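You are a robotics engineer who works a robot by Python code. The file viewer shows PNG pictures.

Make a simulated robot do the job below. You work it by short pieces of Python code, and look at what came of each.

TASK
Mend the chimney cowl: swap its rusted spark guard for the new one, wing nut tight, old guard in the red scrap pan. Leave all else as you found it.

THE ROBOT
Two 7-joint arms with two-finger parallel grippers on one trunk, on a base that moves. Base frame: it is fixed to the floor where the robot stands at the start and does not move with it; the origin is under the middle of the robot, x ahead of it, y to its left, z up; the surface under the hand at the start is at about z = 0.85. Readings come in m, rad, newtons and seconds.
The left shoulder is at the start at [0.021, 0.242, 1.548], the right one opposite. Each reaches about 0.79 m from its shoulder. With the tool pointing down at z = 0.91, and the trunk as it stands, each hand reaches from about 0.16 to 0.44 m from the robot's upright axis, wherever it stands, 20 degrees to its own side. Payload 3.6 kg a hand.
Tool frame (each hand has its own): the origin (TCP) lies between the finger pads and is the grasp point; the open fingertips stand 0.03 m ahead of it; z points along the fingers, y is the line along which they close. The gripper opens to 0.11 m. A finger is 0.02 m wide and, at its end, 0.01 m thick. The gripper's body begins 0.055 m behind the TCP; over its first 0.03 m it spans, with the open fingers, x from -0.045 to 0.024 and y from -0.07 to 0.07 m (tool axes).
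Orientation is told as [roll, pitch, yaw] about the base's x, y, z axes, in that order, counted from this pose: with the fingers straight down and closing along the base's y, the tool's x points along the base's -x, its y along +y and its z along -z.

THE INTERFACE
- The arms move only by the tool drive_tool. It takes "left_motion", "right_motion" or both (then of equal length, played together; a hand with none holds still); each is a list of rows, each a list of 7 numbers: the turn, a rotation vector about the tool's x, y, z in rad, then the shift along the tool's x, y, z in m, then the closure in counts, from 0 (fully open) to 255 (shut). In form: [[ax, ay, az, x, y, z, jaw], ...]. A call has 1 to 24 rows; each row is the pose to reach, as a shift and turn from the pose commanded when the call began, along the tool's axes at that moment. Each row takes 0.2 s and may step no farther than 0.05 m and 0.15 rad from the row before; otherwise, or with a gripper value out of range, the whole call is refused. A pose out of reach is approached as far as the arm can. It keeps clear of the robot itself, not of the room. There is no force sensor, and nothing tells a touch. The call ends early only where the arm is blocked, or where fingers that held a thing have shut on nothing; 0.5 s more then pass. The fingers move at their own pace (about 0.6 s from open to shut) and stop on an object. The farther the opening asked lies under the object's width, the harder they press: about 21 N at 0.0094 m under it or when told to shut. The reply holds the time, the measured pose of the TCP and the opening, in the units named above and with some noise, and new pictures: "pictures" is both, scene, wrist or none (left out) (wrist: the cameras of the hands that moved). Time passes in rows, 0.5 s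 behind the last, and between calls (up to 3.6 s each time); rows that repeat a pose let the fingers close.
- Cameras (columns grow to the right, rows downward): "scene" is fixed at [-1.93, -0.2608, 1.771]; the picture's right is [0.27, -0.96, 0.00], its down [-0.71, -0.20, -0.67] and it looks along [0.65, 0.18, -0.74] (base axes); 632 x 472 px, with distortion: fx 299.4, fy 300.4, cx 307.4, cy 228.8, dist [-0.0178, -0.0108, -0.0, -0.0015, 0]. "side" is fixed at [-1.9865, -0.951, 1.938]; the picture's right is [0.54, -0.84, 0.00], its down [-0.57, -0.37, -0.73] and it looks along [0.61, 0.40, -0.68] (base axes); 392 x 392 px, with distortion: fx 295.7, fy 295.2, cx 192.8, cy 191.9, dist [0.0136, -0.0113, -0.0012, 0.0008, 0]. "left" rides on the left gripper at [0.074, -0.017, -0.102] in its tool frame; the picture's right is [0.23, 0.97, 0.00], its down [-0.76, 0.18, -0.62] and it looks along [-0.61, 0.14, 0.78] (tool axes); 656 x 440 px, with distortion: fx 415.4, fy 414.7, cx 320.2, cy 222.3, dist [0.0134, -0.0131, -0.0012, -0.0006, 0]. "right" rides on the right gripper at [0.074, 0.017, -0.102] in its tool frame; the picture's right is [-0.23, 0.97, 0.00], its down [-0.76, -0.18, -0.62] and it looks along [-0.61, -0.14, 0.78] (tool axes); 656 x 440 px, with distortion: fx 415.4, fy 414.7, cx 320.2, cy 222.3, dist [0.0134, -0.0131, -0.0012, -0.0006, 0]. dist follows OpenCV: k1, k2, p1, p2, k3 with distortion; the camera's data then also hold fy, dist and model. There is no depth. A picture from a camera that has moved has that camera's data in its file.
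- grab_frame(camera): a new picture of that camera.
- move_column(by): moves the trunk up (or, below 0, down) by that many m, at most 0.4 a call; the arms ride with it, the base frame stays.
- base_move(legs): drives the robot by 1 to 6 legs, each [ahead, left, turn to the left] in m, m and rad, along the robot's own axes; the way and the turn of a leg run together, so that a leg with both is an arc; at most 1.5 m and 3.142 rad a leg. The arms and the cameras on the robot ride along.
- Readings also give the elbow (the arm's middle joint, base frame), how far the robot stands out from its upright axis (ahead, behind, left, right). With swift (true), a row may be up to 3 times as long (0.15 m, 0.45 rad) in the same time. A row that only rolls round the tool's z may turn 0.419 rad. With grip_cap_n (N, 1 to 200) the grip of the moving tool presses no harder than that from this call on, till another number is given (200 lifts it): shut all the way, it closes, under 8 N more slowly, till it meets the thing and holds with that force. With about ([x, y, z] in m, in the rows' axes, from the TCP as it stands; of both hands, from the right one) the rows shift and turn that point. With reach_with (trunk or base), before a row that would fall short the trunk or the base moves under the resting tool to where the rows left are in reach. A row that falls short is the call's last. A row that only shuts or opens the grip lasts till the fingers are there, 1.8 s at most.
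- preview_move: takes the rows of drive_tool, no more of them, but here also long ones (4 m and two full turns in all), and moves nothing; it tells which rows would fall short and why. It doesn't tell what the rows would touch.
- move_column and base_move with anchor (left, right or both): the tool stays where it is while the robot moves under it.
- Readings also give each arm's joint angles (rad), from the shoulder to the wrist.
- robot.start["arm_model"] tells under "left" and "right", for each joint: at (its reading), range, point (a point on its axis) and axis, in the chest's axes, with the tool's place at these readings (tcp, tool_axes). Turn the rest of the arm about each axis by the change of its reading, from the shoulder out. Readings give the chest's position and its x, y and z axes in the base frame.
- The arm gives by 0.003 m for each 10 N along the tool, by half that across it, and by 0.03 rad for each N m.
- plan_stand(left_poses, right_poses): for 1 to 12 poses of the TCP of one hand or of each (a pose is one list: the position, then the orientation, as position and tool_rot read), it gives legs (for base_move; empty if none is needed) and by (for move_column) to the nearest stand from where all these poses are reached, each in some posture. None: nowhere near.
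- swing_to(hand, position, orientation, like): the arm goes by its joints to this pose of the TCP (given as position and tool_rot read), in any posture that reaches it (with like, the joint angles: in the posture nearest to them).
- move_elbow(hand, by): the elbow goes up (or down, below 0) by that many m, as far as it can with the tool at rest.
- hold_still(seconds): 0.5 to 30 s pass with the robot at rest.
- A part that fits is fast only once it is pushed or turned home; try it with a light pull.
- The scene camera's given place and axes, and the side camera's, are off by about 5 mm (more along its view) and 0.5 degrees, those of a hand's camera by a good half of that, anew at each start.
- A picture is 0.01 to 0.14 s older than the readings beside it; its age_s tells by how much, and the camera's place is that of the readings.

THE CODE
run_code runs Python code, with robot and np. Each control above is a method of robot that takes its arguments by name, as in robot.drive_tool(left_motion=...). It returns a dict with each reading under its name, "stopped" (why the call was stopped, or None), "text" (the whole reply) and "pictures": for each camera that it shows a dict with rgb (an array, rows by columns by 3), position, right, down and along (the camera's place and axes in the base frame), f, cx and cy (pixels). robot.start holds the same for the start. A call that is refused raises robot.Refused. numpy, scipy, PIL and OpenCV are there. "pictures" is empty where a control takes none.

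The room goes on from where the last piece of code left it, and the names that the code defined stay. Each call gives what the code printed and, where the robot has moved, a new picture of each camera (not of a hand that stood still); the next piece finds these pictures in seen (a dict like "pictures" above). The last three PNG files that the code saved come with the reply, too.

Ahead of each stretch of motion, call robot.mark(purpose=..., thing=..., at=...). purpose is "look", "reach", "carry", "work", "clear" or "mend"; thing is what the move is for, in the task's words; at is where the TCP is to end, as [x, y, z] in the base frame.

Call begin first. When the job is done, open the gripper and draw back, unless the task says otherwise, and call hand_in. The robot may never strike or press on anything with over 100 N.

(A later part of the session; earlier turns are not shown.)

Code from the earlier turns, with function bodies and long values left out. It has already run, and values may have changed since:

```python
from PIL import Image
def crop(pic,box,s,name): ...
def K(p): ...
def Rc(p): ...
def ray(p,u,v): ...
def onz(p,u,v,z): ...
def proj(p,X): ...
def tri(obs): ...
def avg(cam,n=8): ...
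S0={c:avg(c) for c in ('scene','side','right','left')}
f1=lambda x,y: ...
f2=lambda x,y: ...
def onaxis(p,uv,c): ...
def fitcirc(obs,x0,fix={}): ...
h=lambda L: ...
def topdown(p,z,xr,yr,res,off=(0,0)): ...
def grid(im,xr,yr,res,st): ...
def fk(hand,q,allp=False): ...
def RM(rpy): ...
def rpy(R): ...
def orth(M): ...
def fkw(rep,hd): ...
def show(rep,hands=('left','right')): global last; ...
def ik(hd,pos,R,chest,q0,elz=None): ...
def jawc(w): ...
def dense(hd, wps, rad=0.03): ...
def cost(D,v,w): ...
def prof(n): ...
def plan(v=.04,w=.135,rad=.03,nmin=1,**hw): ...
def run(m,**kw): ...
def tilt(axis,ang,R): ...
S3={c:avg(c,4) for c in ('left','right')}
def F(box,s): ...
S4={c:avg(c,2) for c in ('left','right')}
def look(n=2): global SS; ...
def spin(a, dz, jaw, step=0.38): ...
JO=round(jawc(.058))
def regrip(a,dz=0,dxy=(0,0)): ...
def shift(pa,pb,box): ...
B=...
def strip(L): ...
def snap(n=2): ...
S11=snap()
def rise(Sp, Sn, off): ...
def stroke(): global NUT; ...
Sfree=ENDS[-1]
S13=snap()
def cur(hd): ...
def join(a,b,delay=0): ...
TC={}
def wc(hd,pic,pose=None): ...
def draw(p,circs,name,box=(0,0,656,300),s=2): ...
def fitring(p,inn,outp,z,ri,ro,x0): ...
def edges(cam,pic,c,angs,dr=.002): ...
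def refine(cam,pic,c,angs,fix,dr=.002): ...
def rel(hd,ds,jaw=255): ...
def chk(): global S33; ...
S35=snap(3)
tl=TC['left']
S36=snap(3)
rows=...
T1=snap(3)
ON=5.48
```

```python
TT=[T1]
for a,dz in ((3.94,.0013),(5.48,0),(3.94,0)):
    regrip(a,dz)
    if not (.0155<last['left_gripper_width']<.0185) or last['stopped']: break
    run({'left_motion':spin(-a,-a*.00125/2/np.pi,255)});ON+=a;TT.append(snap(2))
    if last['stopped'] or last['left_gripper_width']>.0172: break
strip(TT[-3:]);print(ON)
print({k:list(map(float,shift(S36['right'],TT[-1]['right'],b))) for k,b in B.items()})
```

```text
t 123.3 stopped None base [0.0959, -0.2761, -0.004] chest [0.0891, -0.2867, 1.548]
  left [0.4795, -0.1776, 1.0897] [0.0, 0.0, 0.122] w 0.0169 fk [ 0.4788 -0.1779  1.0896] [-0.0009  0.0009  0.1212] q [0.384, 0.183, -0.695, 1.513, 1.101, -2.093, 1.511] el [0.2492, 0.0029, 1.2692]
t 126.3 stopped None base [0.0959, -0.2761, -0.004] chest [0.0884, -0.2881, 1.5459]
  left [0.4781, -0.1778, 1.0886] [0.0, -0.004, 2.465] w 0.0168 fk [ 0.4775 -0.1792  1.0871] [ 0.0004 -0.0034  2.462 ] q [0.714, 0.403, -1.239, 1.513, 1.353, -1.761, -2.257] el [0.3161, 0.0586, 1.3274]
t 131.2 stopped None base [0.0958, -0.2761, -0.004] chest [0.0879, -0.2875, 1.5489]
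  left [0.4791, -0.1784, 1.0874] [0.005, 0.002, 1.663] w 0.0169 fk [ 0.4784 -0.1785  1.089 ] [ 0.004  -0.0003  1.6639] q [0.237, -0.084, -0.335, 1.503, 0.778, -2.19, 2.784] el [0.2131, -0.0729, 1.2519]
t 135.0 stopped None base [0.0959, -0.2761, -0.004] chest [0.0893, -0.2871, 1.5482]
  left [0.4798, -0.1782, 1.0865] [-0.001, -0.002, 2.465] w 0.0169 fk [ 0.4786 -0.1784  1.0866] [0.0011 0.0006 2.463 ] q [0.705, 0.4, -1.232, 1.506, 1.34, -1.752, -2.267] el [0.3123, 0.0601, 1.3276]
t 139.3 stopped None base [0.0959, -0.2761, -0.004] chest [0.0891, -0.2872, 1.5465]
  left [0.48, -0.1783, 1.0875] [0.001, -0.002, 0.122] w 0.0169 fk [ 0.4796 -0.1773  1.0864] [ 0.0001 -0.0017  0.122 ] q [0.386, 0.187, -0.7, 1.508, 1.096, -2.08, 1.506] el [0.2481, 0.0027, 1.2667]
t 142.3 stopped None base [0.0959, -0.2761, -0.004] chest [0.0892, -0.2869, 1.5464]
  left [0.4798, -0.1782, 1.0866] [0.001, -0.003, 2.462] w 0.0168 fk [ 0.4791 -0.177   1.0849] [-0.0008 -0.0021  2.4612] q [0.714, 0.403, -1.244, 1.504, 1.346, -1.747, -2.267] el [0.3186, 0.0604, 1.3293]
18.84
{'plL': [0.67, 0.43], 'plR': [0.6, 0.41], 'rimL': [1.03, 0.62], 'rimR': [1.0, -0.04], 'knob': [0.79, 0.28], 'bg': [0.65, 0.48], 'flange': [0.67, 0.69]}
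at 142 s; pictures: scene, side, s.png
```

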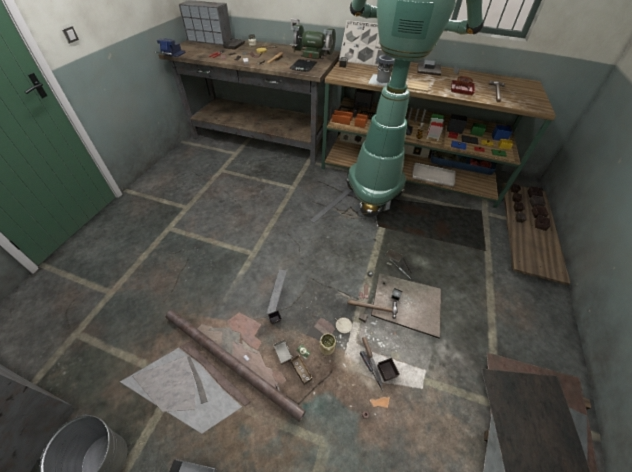

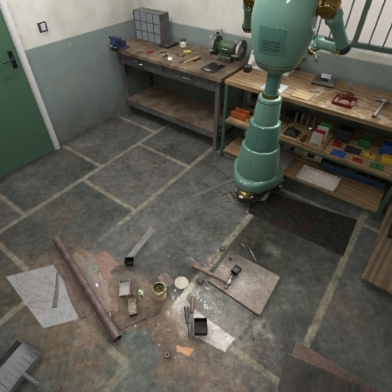

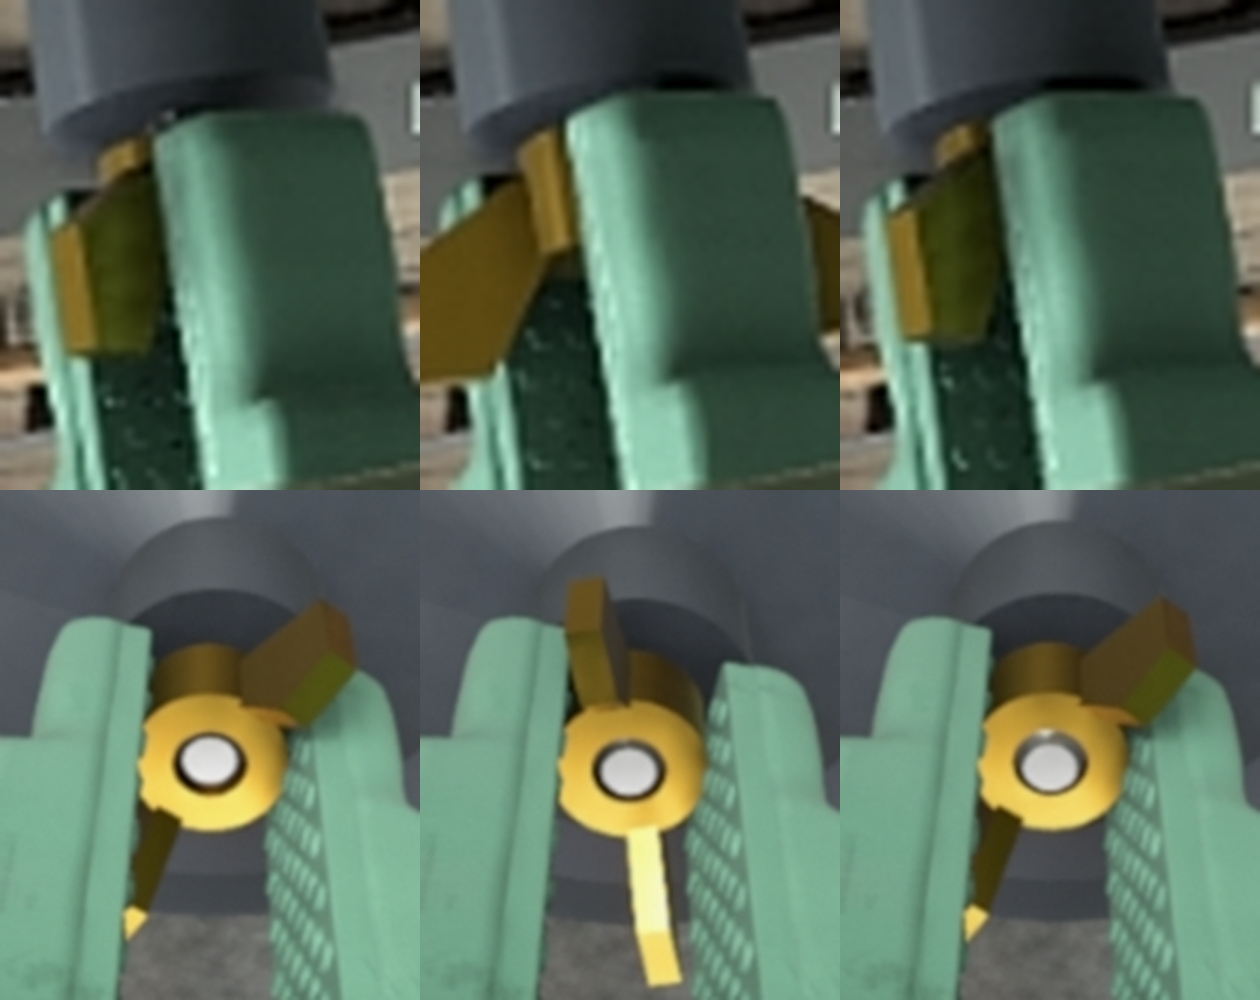

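```python
regrip(np.pi,0)
run({'left_motion':spin(-np.pi,-.0006,255)});ON+=np.pi;TT.append(snap(2))
if last['left_gripper_width']<.0172:
    regrip(5.48,0.0003)
    Ta=snap(2)
    run({'left_motion':spin(-2.4,-.0005,255,.3)});ON+=2.4;TT.append(snap(2))
strip([TT[-2],Ta,TT[-1]]);print(ON)
print({k:list(map(float,shift(S36['right'],TT[-1]['right'],b))) for k,b in B.items()})
```

```text
t 145.8 stopped None base [0.0959, -0.2761, -0.004] chest [0.0893, -0.287, 1.5461]
  left [0.4802, -0.1785, 1.0867] [-0.001, 0.006, -0.675] w 0.0169 fk [ 0.479  -0.1775  1.0849] [-0.0004  0.0058 -0.6751] q [0.48, 0.274, -0.869, 1.501, 1.197, -1.993, 0.784] el [0.2713, 0.0264, 1.2849]
t 148.2 stopped None base [0.0959, -0.2761, -0.004] chest [0.089, -0.2852, 1.5479]
  left [0.4797, -0.1783, 1.0854] [0.001, -0.001, 2.46] w 0.0168 fk [ 0.4785 -0.1753  1.0871] [-0.0012  0.0005  2.4611] q [0.712, 0.405, -1.241, 1.51, 1.344, -1.749, -2.265] el [0.3126, 0.0582, 1.3288]
t 153.2 stopped None base [0.0959, -0.2761, -0.004] chest [0.0885, -0.2855, 1.5482]
  left [0.4799, -0.1784, 1.087] [0.004, -0.002, 1.663] w 0.0168 fk [ 0.478  -0.1765  1.0865] [ 0.0055 -0.0034  1.6652] q [0.232, -0.094, -0.325, 1.499, 0.759, -2.185, 2.772] el [0.2117, -0.0755, 1.2521]
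t 155.7 stopped None base [0.0959, -0.2761, -0.004] chest [0.0888, -0.2863, 1.5468]
  left [0.4797, -0.1777, 1.0857] [-0.002, 0.007, -0.738] w 0.0168 fk [ 0.4784 -0.1764  1.0853] [-0.001   0.0056 -0.7376] q [0.459, 0.258, -0.834, 1.501, 1.178, -2.012, 0.707] el [0.2705, 0.0208, 1.2799]
24.38159265358979
{'plL': [0.6, 0.01], 'plR': [0.59, 0.01], 'rimL': [0.61, 0.04], 'rimR': [0.92, -0.26], 'knob': [0.54, 0.08], 'bg': [0.22, 0.09], 'flange': [0.56, 0.07]}
at 156 s; pictures: scene, left, side, s.png
```

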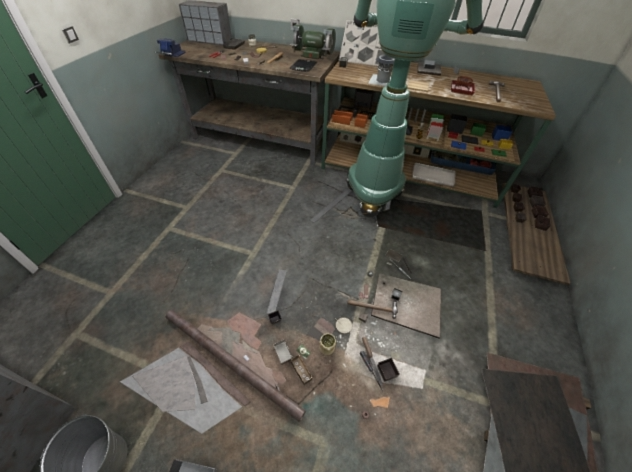

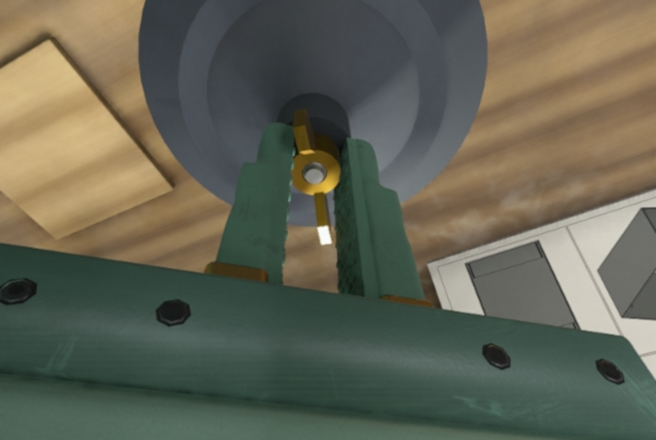

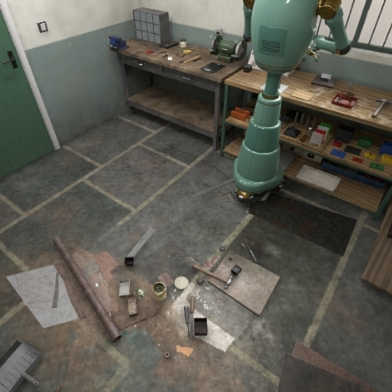

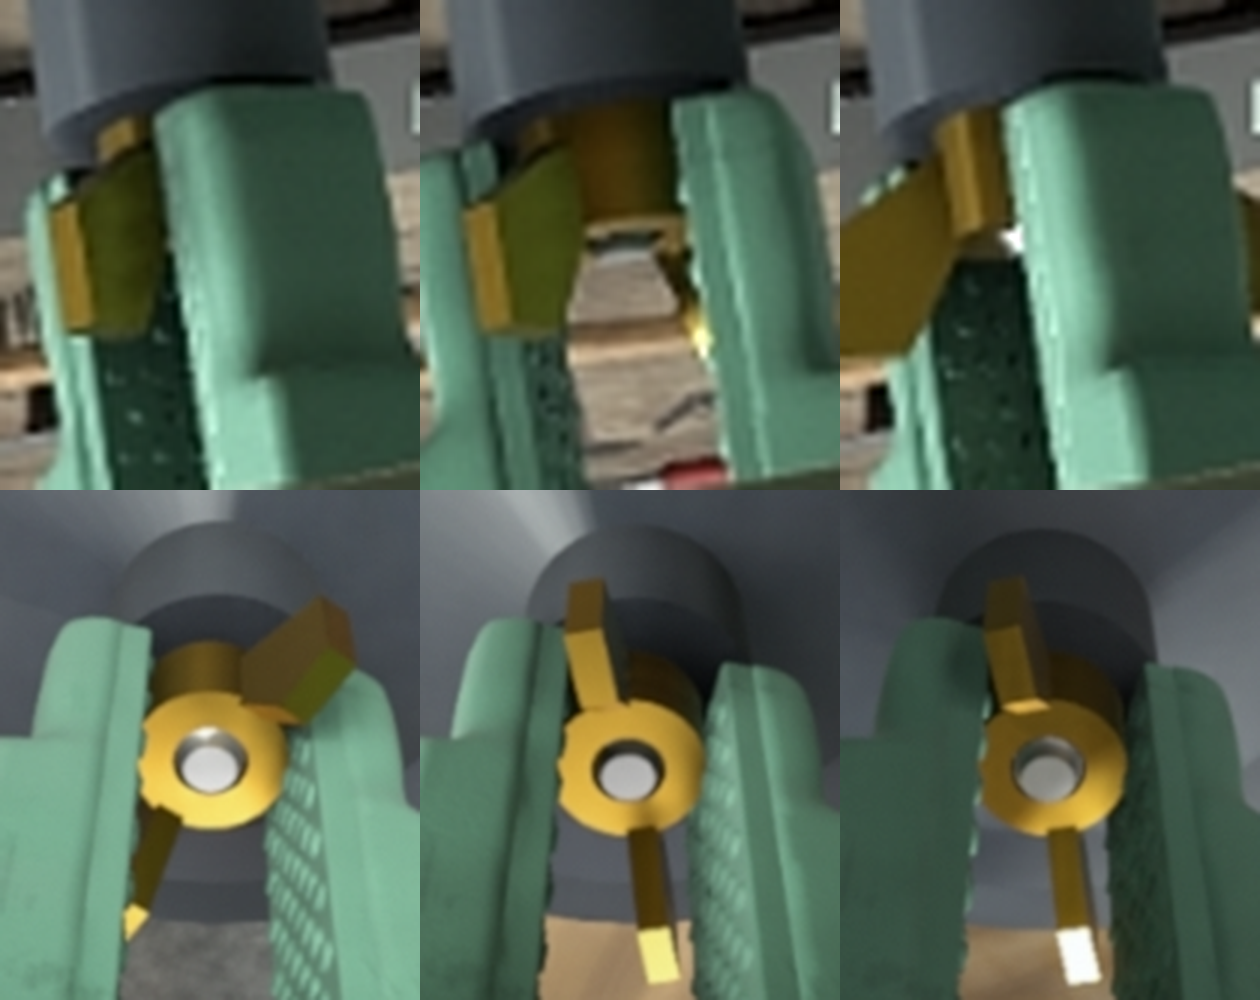

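```python
def tstep(a):
    global ON
    run({'left_motion':spin(-a,-a*.0002,255,.17)});ON+=a;TT.append(snap(2))
    print(ON,{k:list(map(float,shift(S36['right'],TT[-1]['right'],b))) for k,b in dict(B,mesh=(290,62,370,85)).items()})
    print('nut in hand',shift(TT[-2]['left'],TT[-1]['left'],(308,195,338,252)))
tstep(.95);strip(TT[-2:])
```

```text
t 157.6 stopped None base [0.0959, -0.2761, -0.004] chest [0.0889, -0.2861, 1.5467]
  left [0.4795, -0.1779, 1.086] [-0.006, 0.005, -1.685] w 0.0169 fk [ 0.4797 -0.1759  1.0853] [-0.0031  0.0022 -1.6843] q [0.55, 0.325, -0.984, 1.499, 1.25, -1.918, -0.192] el [0.2857, 0.0397, 1.2969]
25.33159265358979 {'plL': [0.28, 0.04], 'plR': [0.44, 0.12], 'rimL': [0.39, 0.15], 'rimR': [0.76, -0.08], 'knob': [0.3, 0.17], 'bg': [0.1, 0.18], 'flange': [0.3, 0.14], 'mesh': [0.68, 0.13]}
nut in hand [ 1.46 17.99]
at 158 s; pictures: scene, left, side, s.png
```

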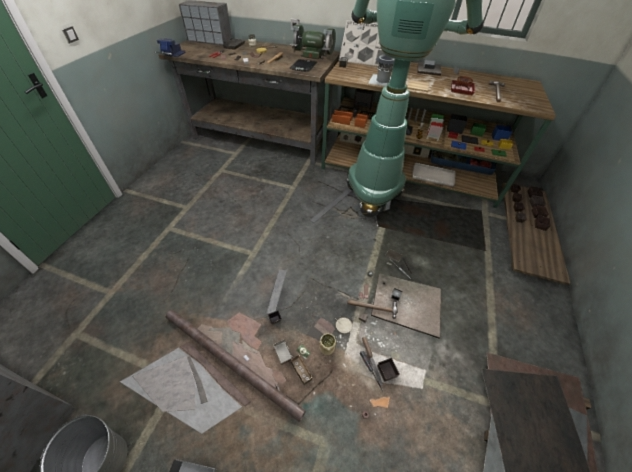

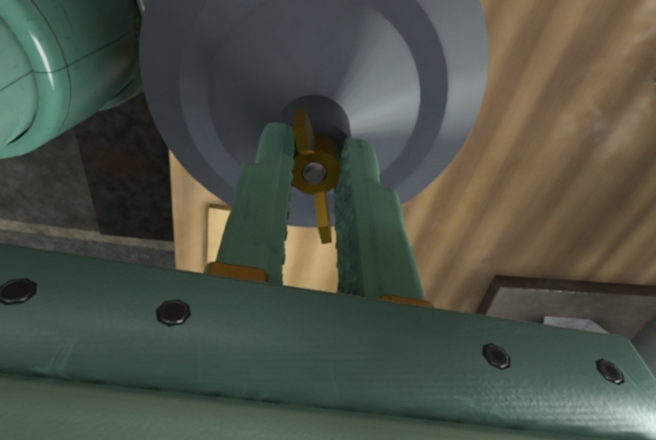

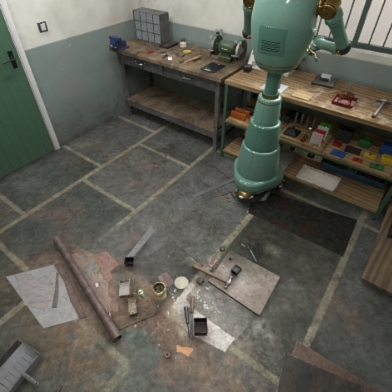

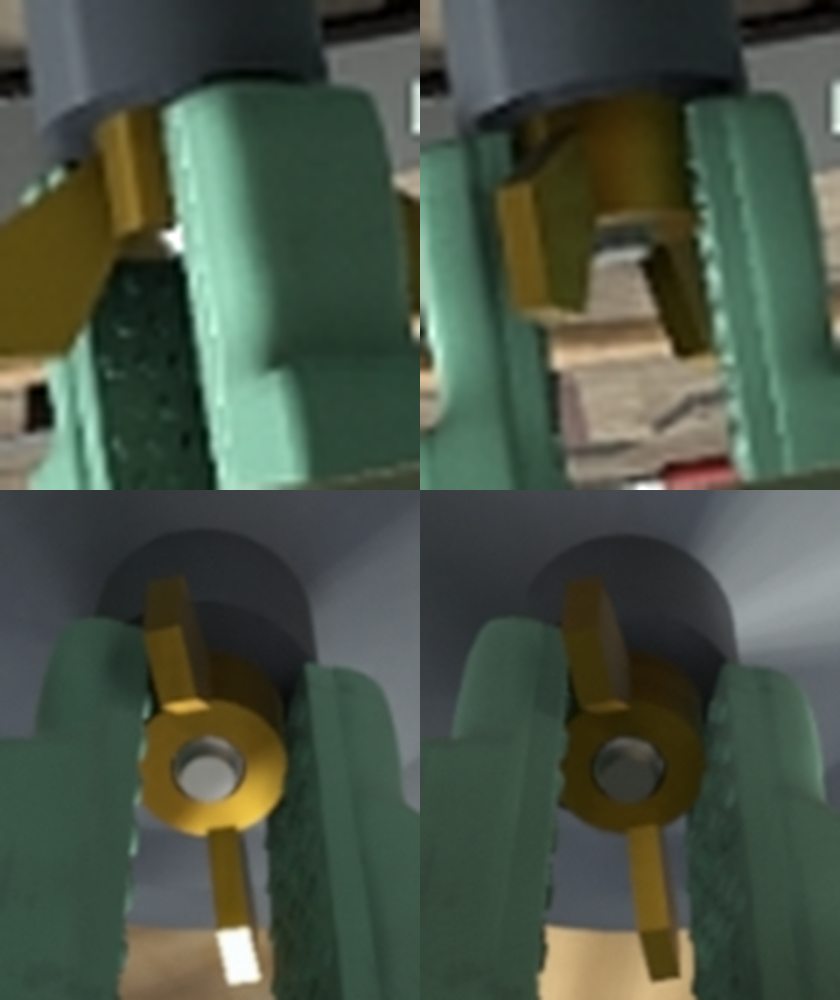

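```python
tstep(.5);strip(TT[-2:])
```

```text
t 158.9 stopped None base [0.0959, -0.2761, -0.004] chest [0.0886, -0.2867, 1.5468]
  left [0.4796, -0.1782, 1.086] [0.001, -0.002, -2.183] w 0.0179 fk [ 0.4791 -0.1764  1.0852] [ 0.0011 -0.0022 -2.1842] q [0.59, 0.353, -1.052, 1.503, 1.276, -1.866, -0.677] el [0.2963, 0.0489, 1.3022]
25.83159265358979 {'plL': [0.46, 0.16], 'plR': [0.4, 0.25], 'rimL': [0.63, 0.27], 'rimR': [0.67, -0.19], 'knob': [0.34, 0.16], 'bg': [0.35, 0.2], 'flange': [0.29, 0.4], 'mesh': [0.79, 0.34]}
nut in hand [ 9.85 -5.04]
at 159 s; pictures: scene, left, side, s.png
```

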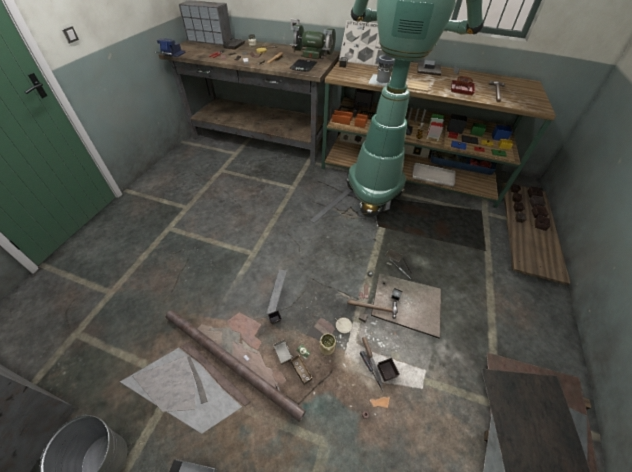

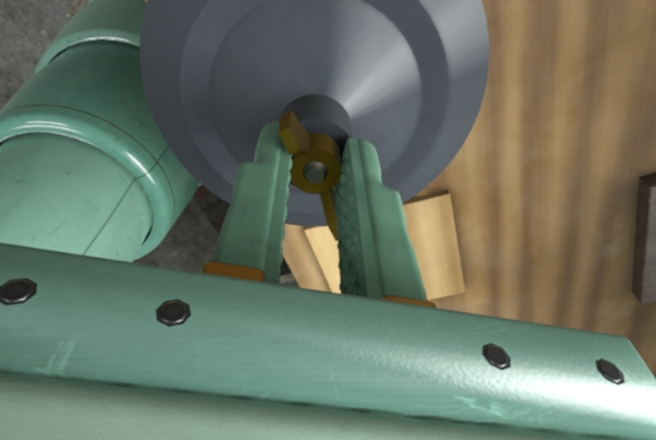

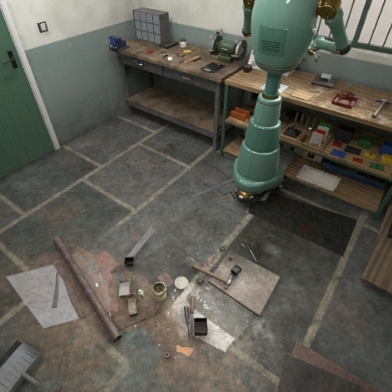

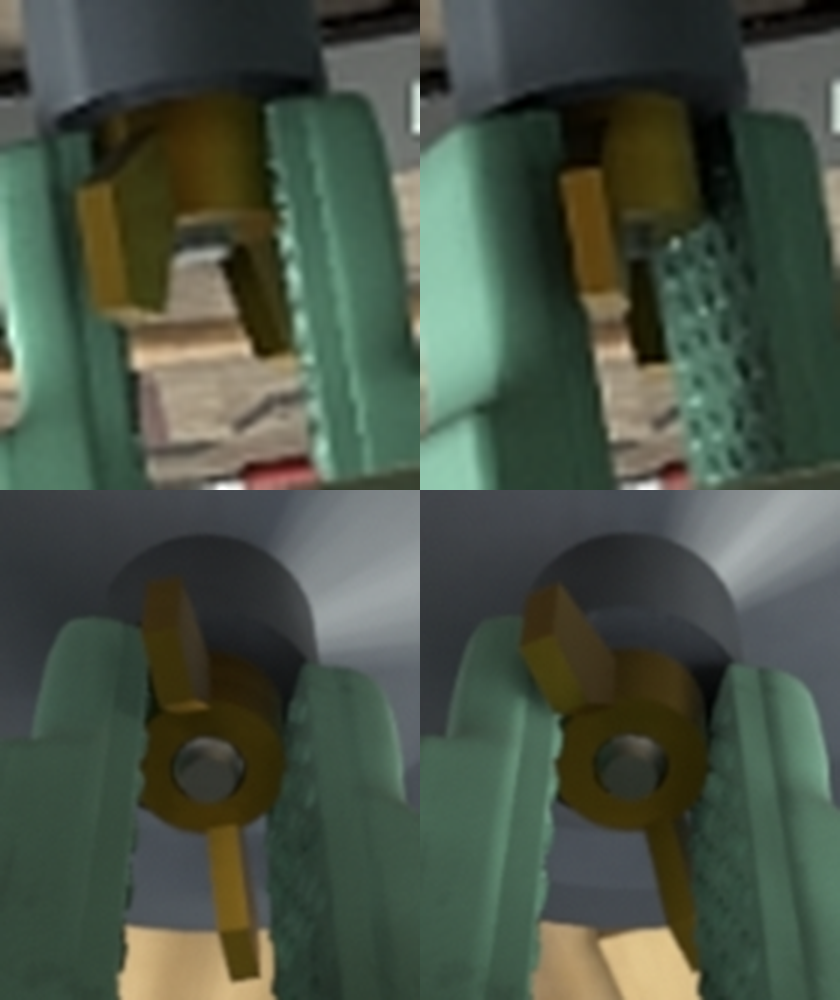

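```python
tstep(.17);strip([S4]+TT[-2:])
```

```text
t 159.4 stopped None base [0.0959, -0.2761, -0.004] chest [0.0886, -0.2867, 1.5468]
  left [0.4796, -0.1782, 1.086] [0.003, 0.001, -2.346] w 0.0176 fk [ 0.4794 -0.1759  1.0848] [ 0.0031  0.0014 -2.3445] q [0.602, 0.361, -1.073, 1.504, 1.279, -1.85, -0.833] el [0.2992, 0.0475, 1.3049]
26.001592653589793 {'plL': [0.16, 0.21], 'plR': [0.13, 0.44], 'rimL': [0.44, 0.28], 'rimR': [0.47, -0.02], 'knob': [0.07, 0.18], 'bg': [0.29, 0.21], 'flange': [0.12, 0.57], 'mesh': [0.65, 0.43]}
nut in hand [ 0.77 -0.62]
at 159 s; pictures: scene, left, side, s.png
```

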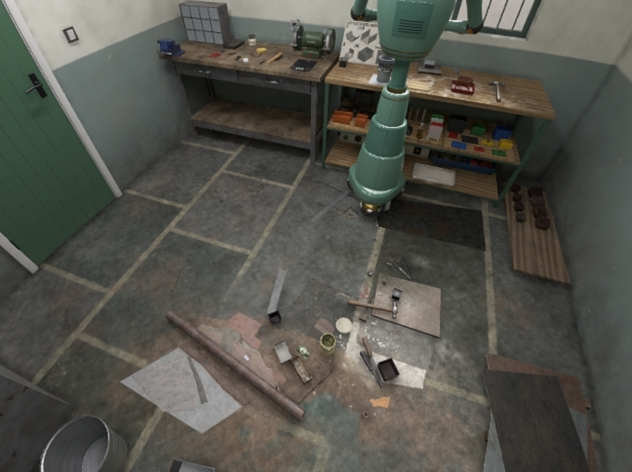

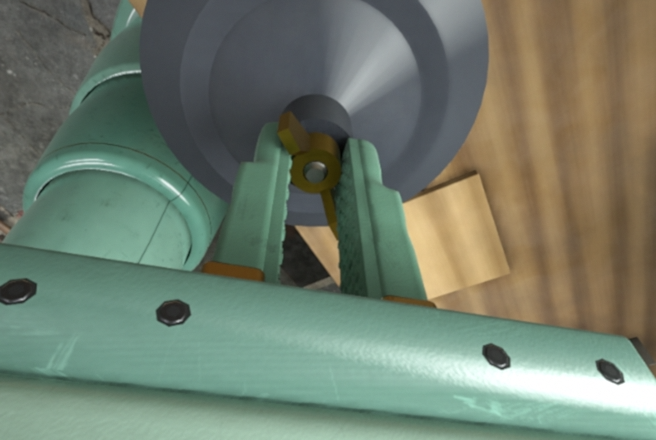

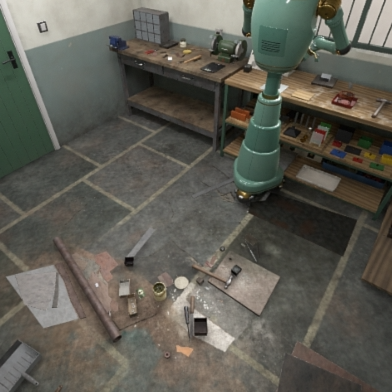

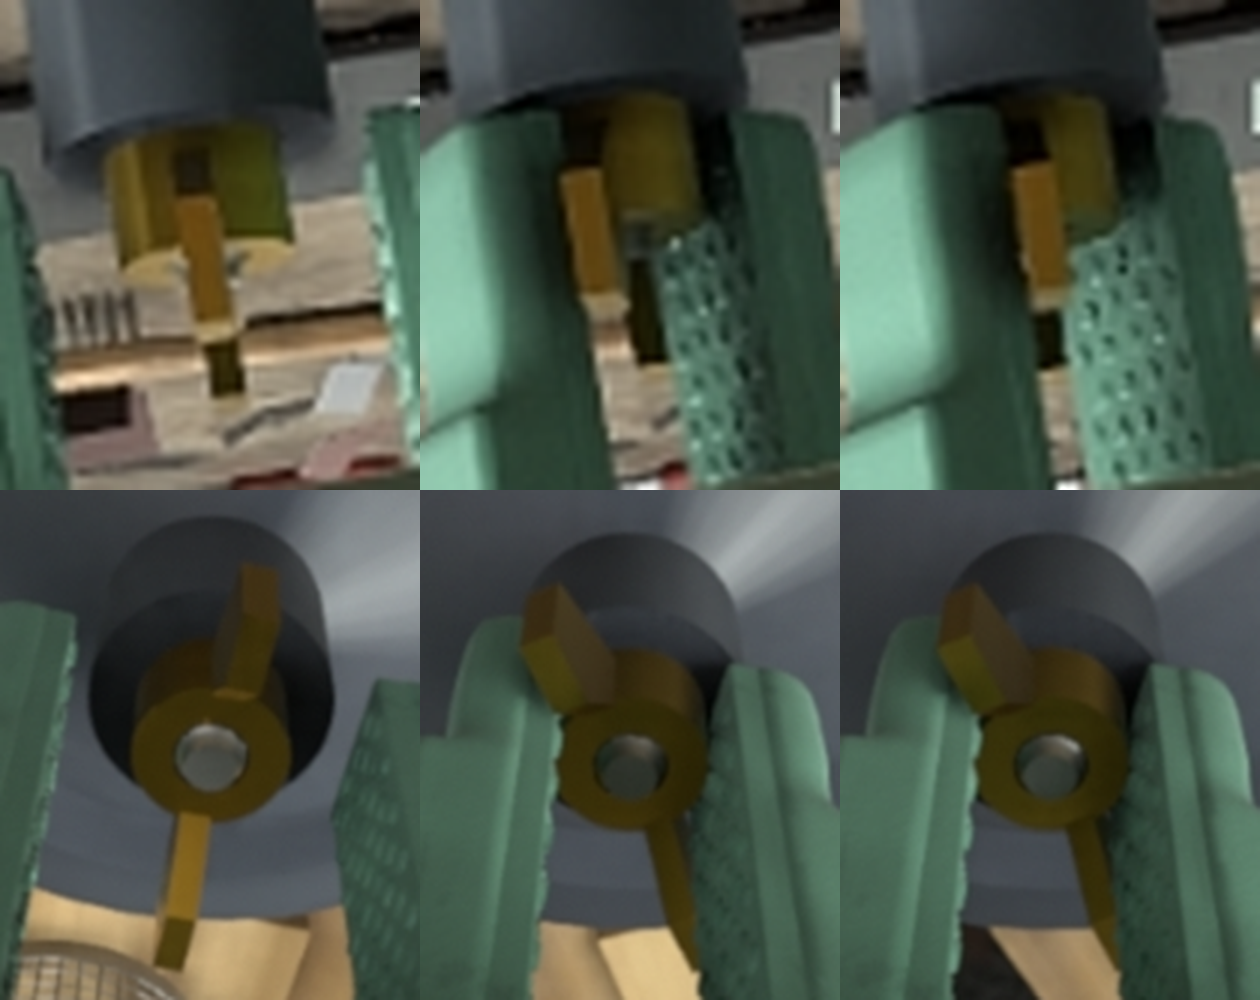

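```python
tstep(.07);strip(TT[-3:])
print('wing in right cam',shift(TT[-2]['right'],TT[-1]['right'],(343,230,352,248)))
```

```text
t 159.8 stopped None base [0.0959, -0.2761, -0.004] chest [0.0891, -0.2867, 1.5468]
  left [0.4797, -0.1782, 1.086] [0.004, -0.001, -2.407] w 0.0179 fk [ 0.4793 -0.1762  1.0849] [ 0.0018 -0.0019 -2.408 ] q [0.607, 0.363, -1.08, 1.504, 1.286, -1.847, -0.894] el [0.2985, 0.0516, 1.3074]
26.071592653589793 {'plL': [0.29, 0.23], 'plR': [0.27, 0.52], 'rimL': [0.72, 0.41], 'rimR': [0.7, -0.13], 'knob': [0.45, 0.21], 'bg': [0.5, 0.3], 'flange': [0.41, 0.6], 'mesh': [1.16, 0.44]}
nut in hand [ 1.74 -3.75]
wing in right cam [ 1.66 -0.26]
at 160 s; pictures: scene, left, side, s.png
```

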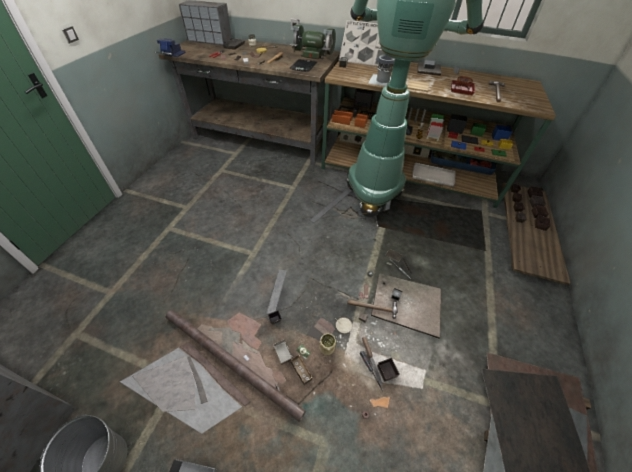

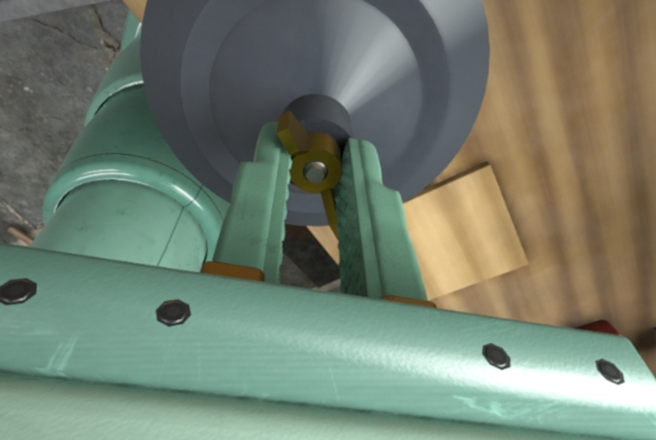

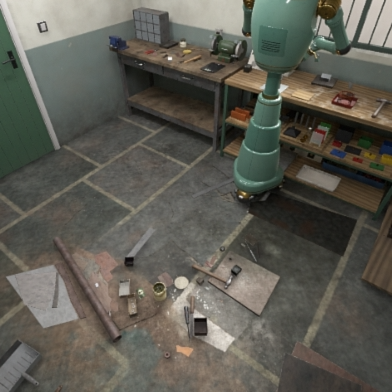

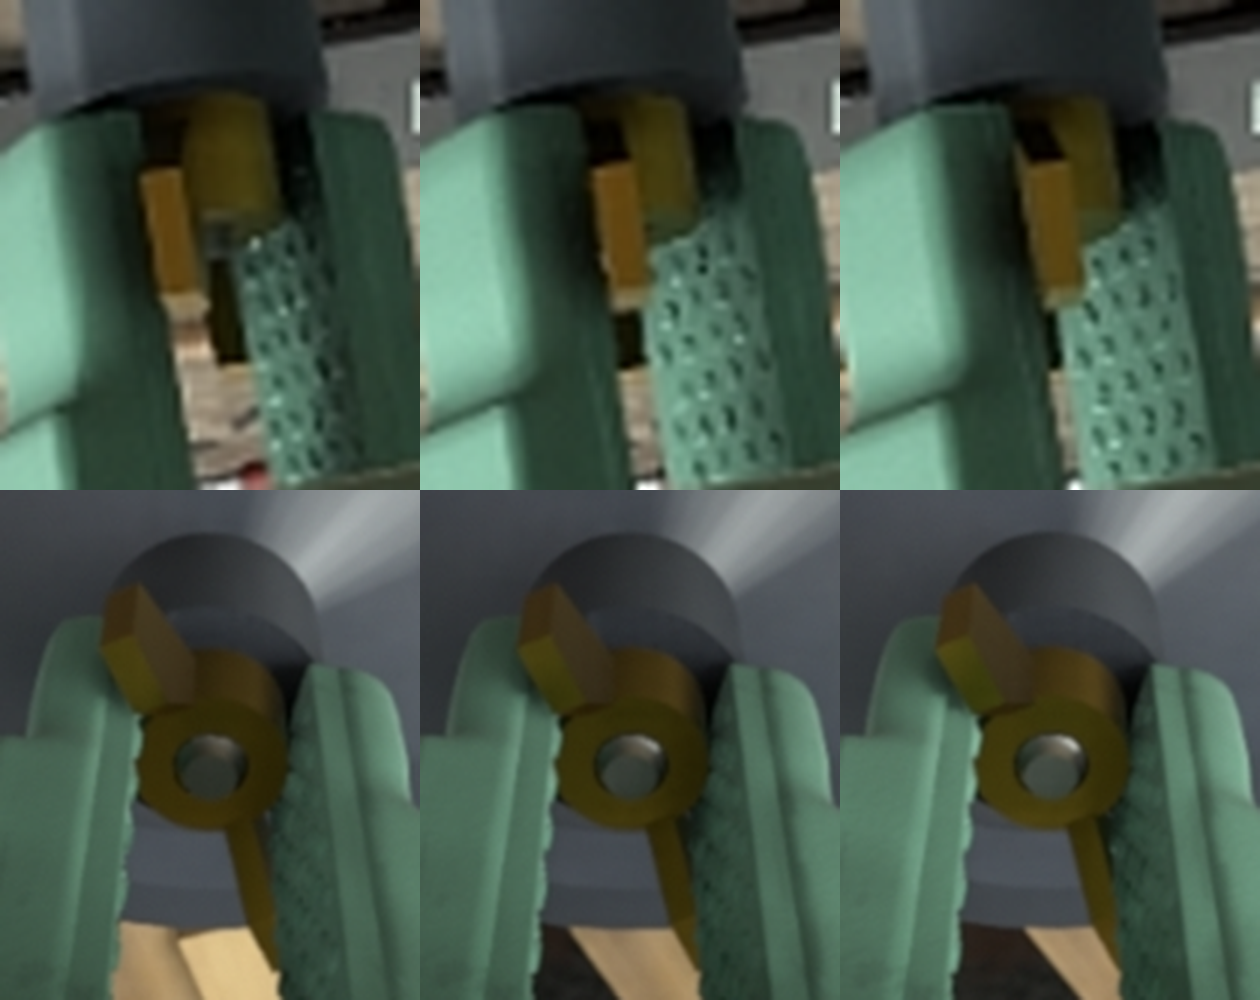

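```python
robot.mark(purpose='clear',thing='wing nut',at=[.4795,-.178,1.15])
run({'left_motion':[[0,0,0,0,0,0,JO]]+[[0,0,0,0,0,-z,j] for z,j in ((.012,JO),(.035,90),(.055,60),(.065,40))]})
E=snap(4);crop(E['left'],(260,20,380,170),6,'a.png')
Image.fromarray(np.hstack([np.array(Image.fromarray(S['right']['rgb']).crop((215,0,455,280)).resize((720,840),Image.LANCZOS).rotate(180)) for S in (S3,E)])).save('b.png')
Image.fromarray(np.hstack([np.array(Image.fromarray(S['right']['rgb']).crop((315,190-o,385,280-o)).resize((630,810),Image.LANCZOS).rotate(180)) for S,o in ((S3,0),(E,5))])).save('c.png')
```

```text
t 161.4 stopped None base [0.0959, -0.2761, -0.004] chest [0.089, -0.2865, 1.5468]
  left [0.4806, -0.178, 1.1498] [0.005, 0.004, -2.433] w 0.0924 fk [ 0.4806 -0.1764  1.1496] [ 0.0047  0.0011 -2.4329] q [0.693, 0.414, -1.073, 1.676, 1.487, -2.054, -0.728] el [0.318, 0.0649, 1.329]
at 161 s; pictures: scene, left, side, a.png, b.png, c.png
```

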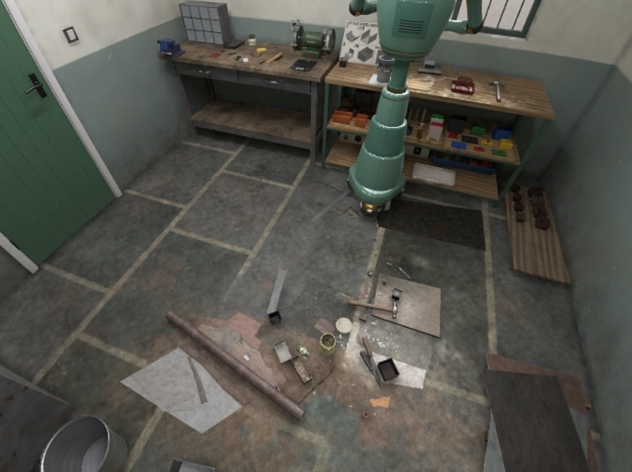

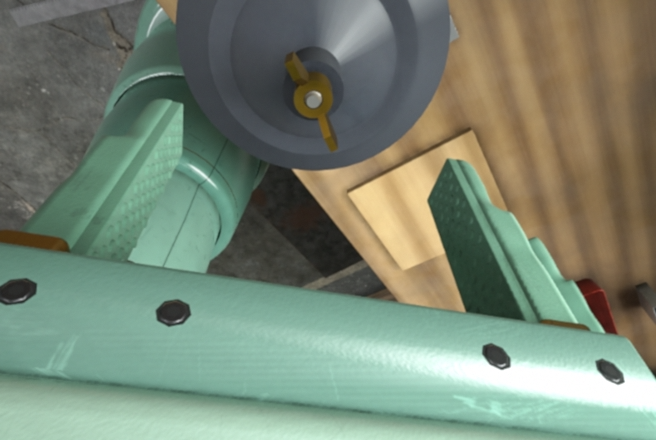

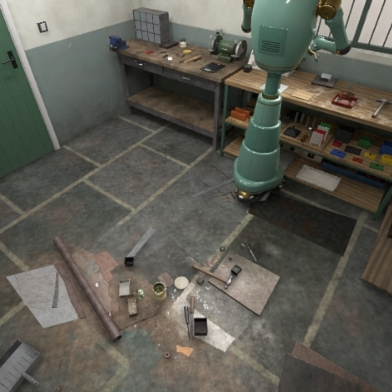

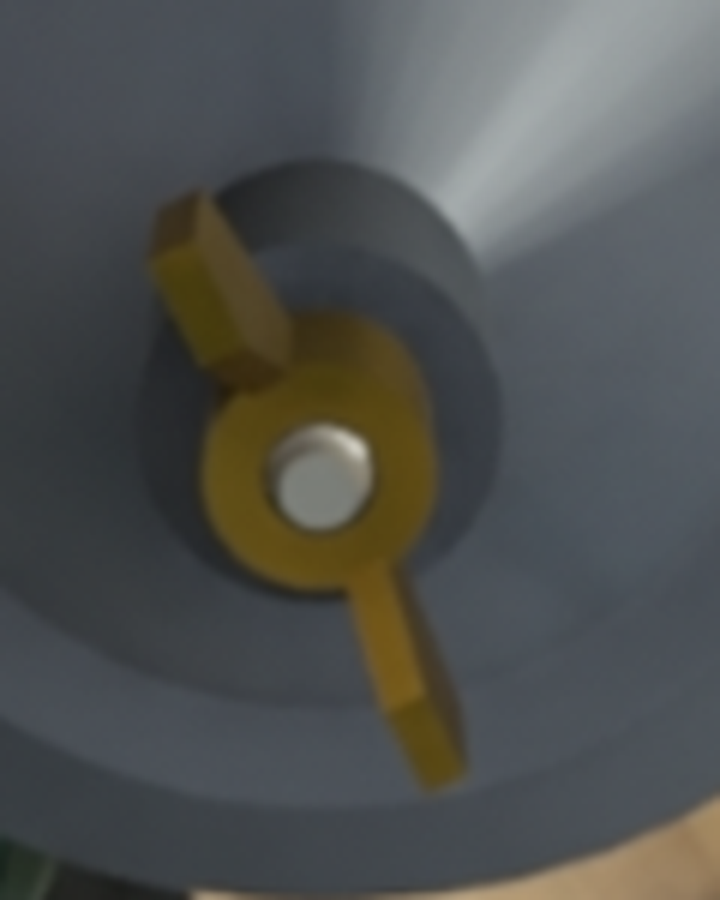

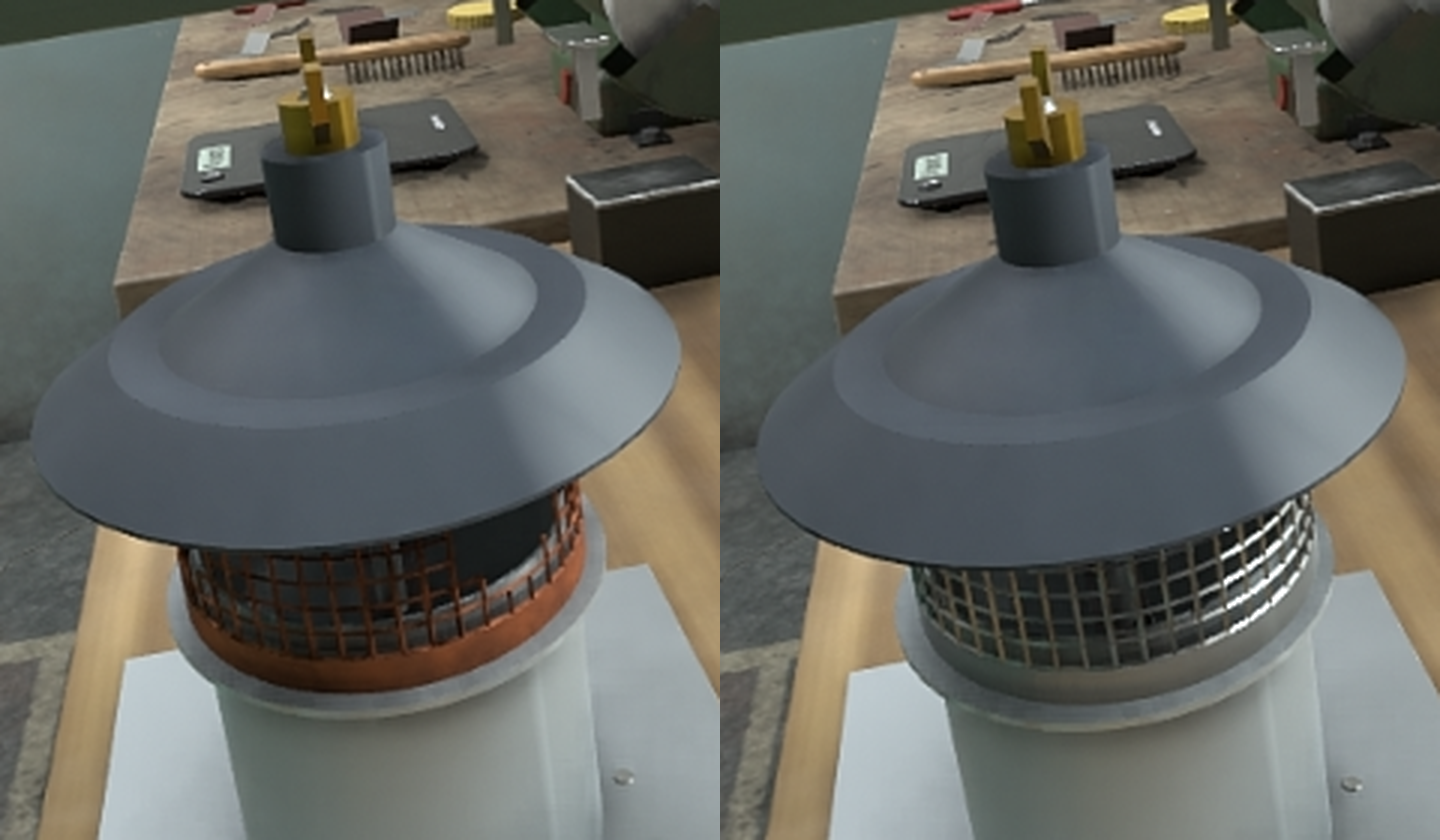

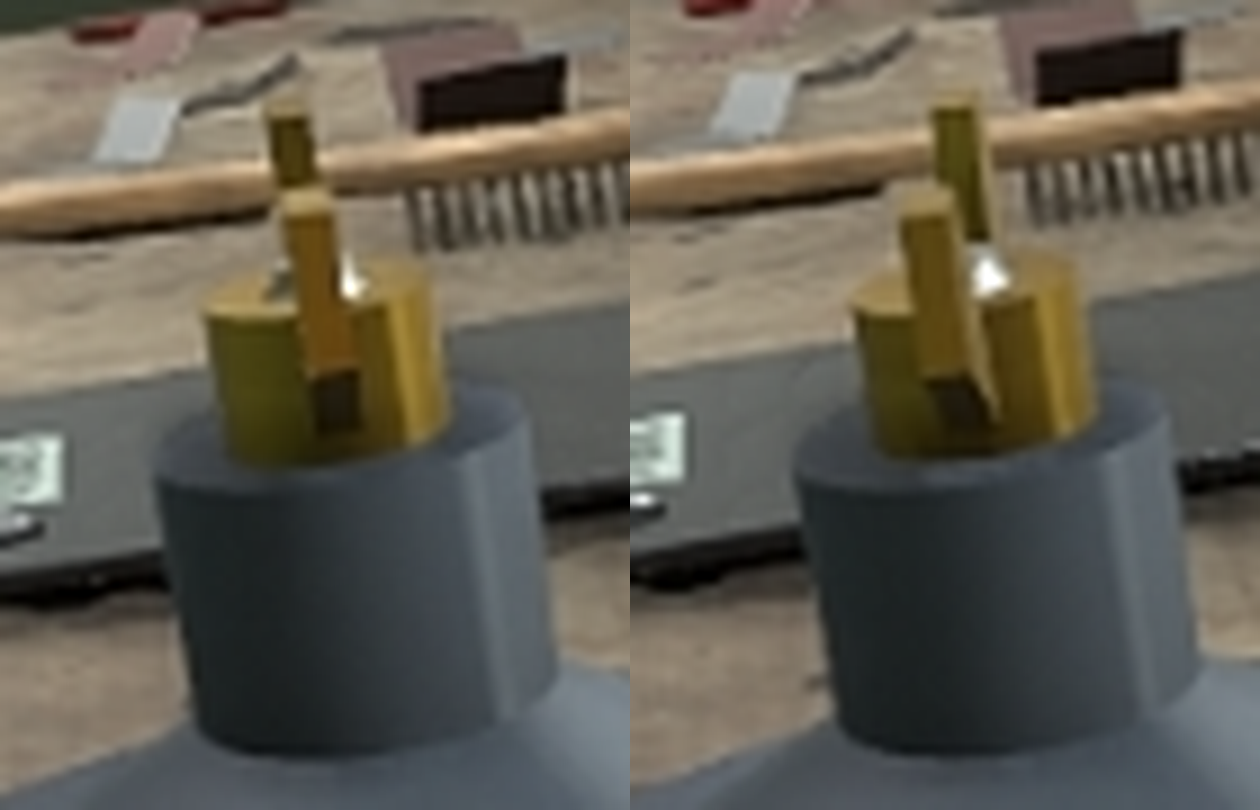

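```python
robot.mark(purpose='clear',thing='chimney cowl',at=[.44,-.06,1.2])
m=plan(v=.035,left=[([.44,-.06,1.2],None,0)],right=[([.44,-.43,1.16],None,0)]);tx=robot.preview_move(**m)['text'];print(tx)
if 'every row' in tx: run(m)
s=avg('scene',8);s2=avg('side',8)
Image.fromarray(np.vstack([np.array(Image.fromarray(p['rgb']).crop((330,40,520,110)).resize((1330,490),Image.LANCZOS)) for p in (S0['scene'],s)])).save('a.png')
crop(s2,(285,60,392,125),10,'b.png')
```

```text
every row is in reach
t 163.1 stopped None base [0.0959, -0.2761, -0.004] chest [0.0891, -0.2866, 1.5473]
  left [0.4419, -0.062, 1.2008] [-0.004, 0.0, -2.435] w 0.11 fk [ 0.4411 -0.0603  1.2006] [-0.0032  0.0018 -2.4338] q [0.639, 0.812, -0.963, 2.025, 1.686, -2.084, -0.74] el [0.2653, 0.1724, 1.3707]
  right [0.4429, -0.4315, 1.1577] [0.004, -0.608, 1.561] w 0.1084 fk [ 0.443  -0.4294  1.1577] [ 0.0032 -0.6081  1.5601] q [0.515, 0.812, -0.974, 1.852, 1.66, -1.257, -0.497] el [0.2401, -0.7284, 1.3532]
at 163 s; pictures: scene, right, left, side, a.png, b.png
```

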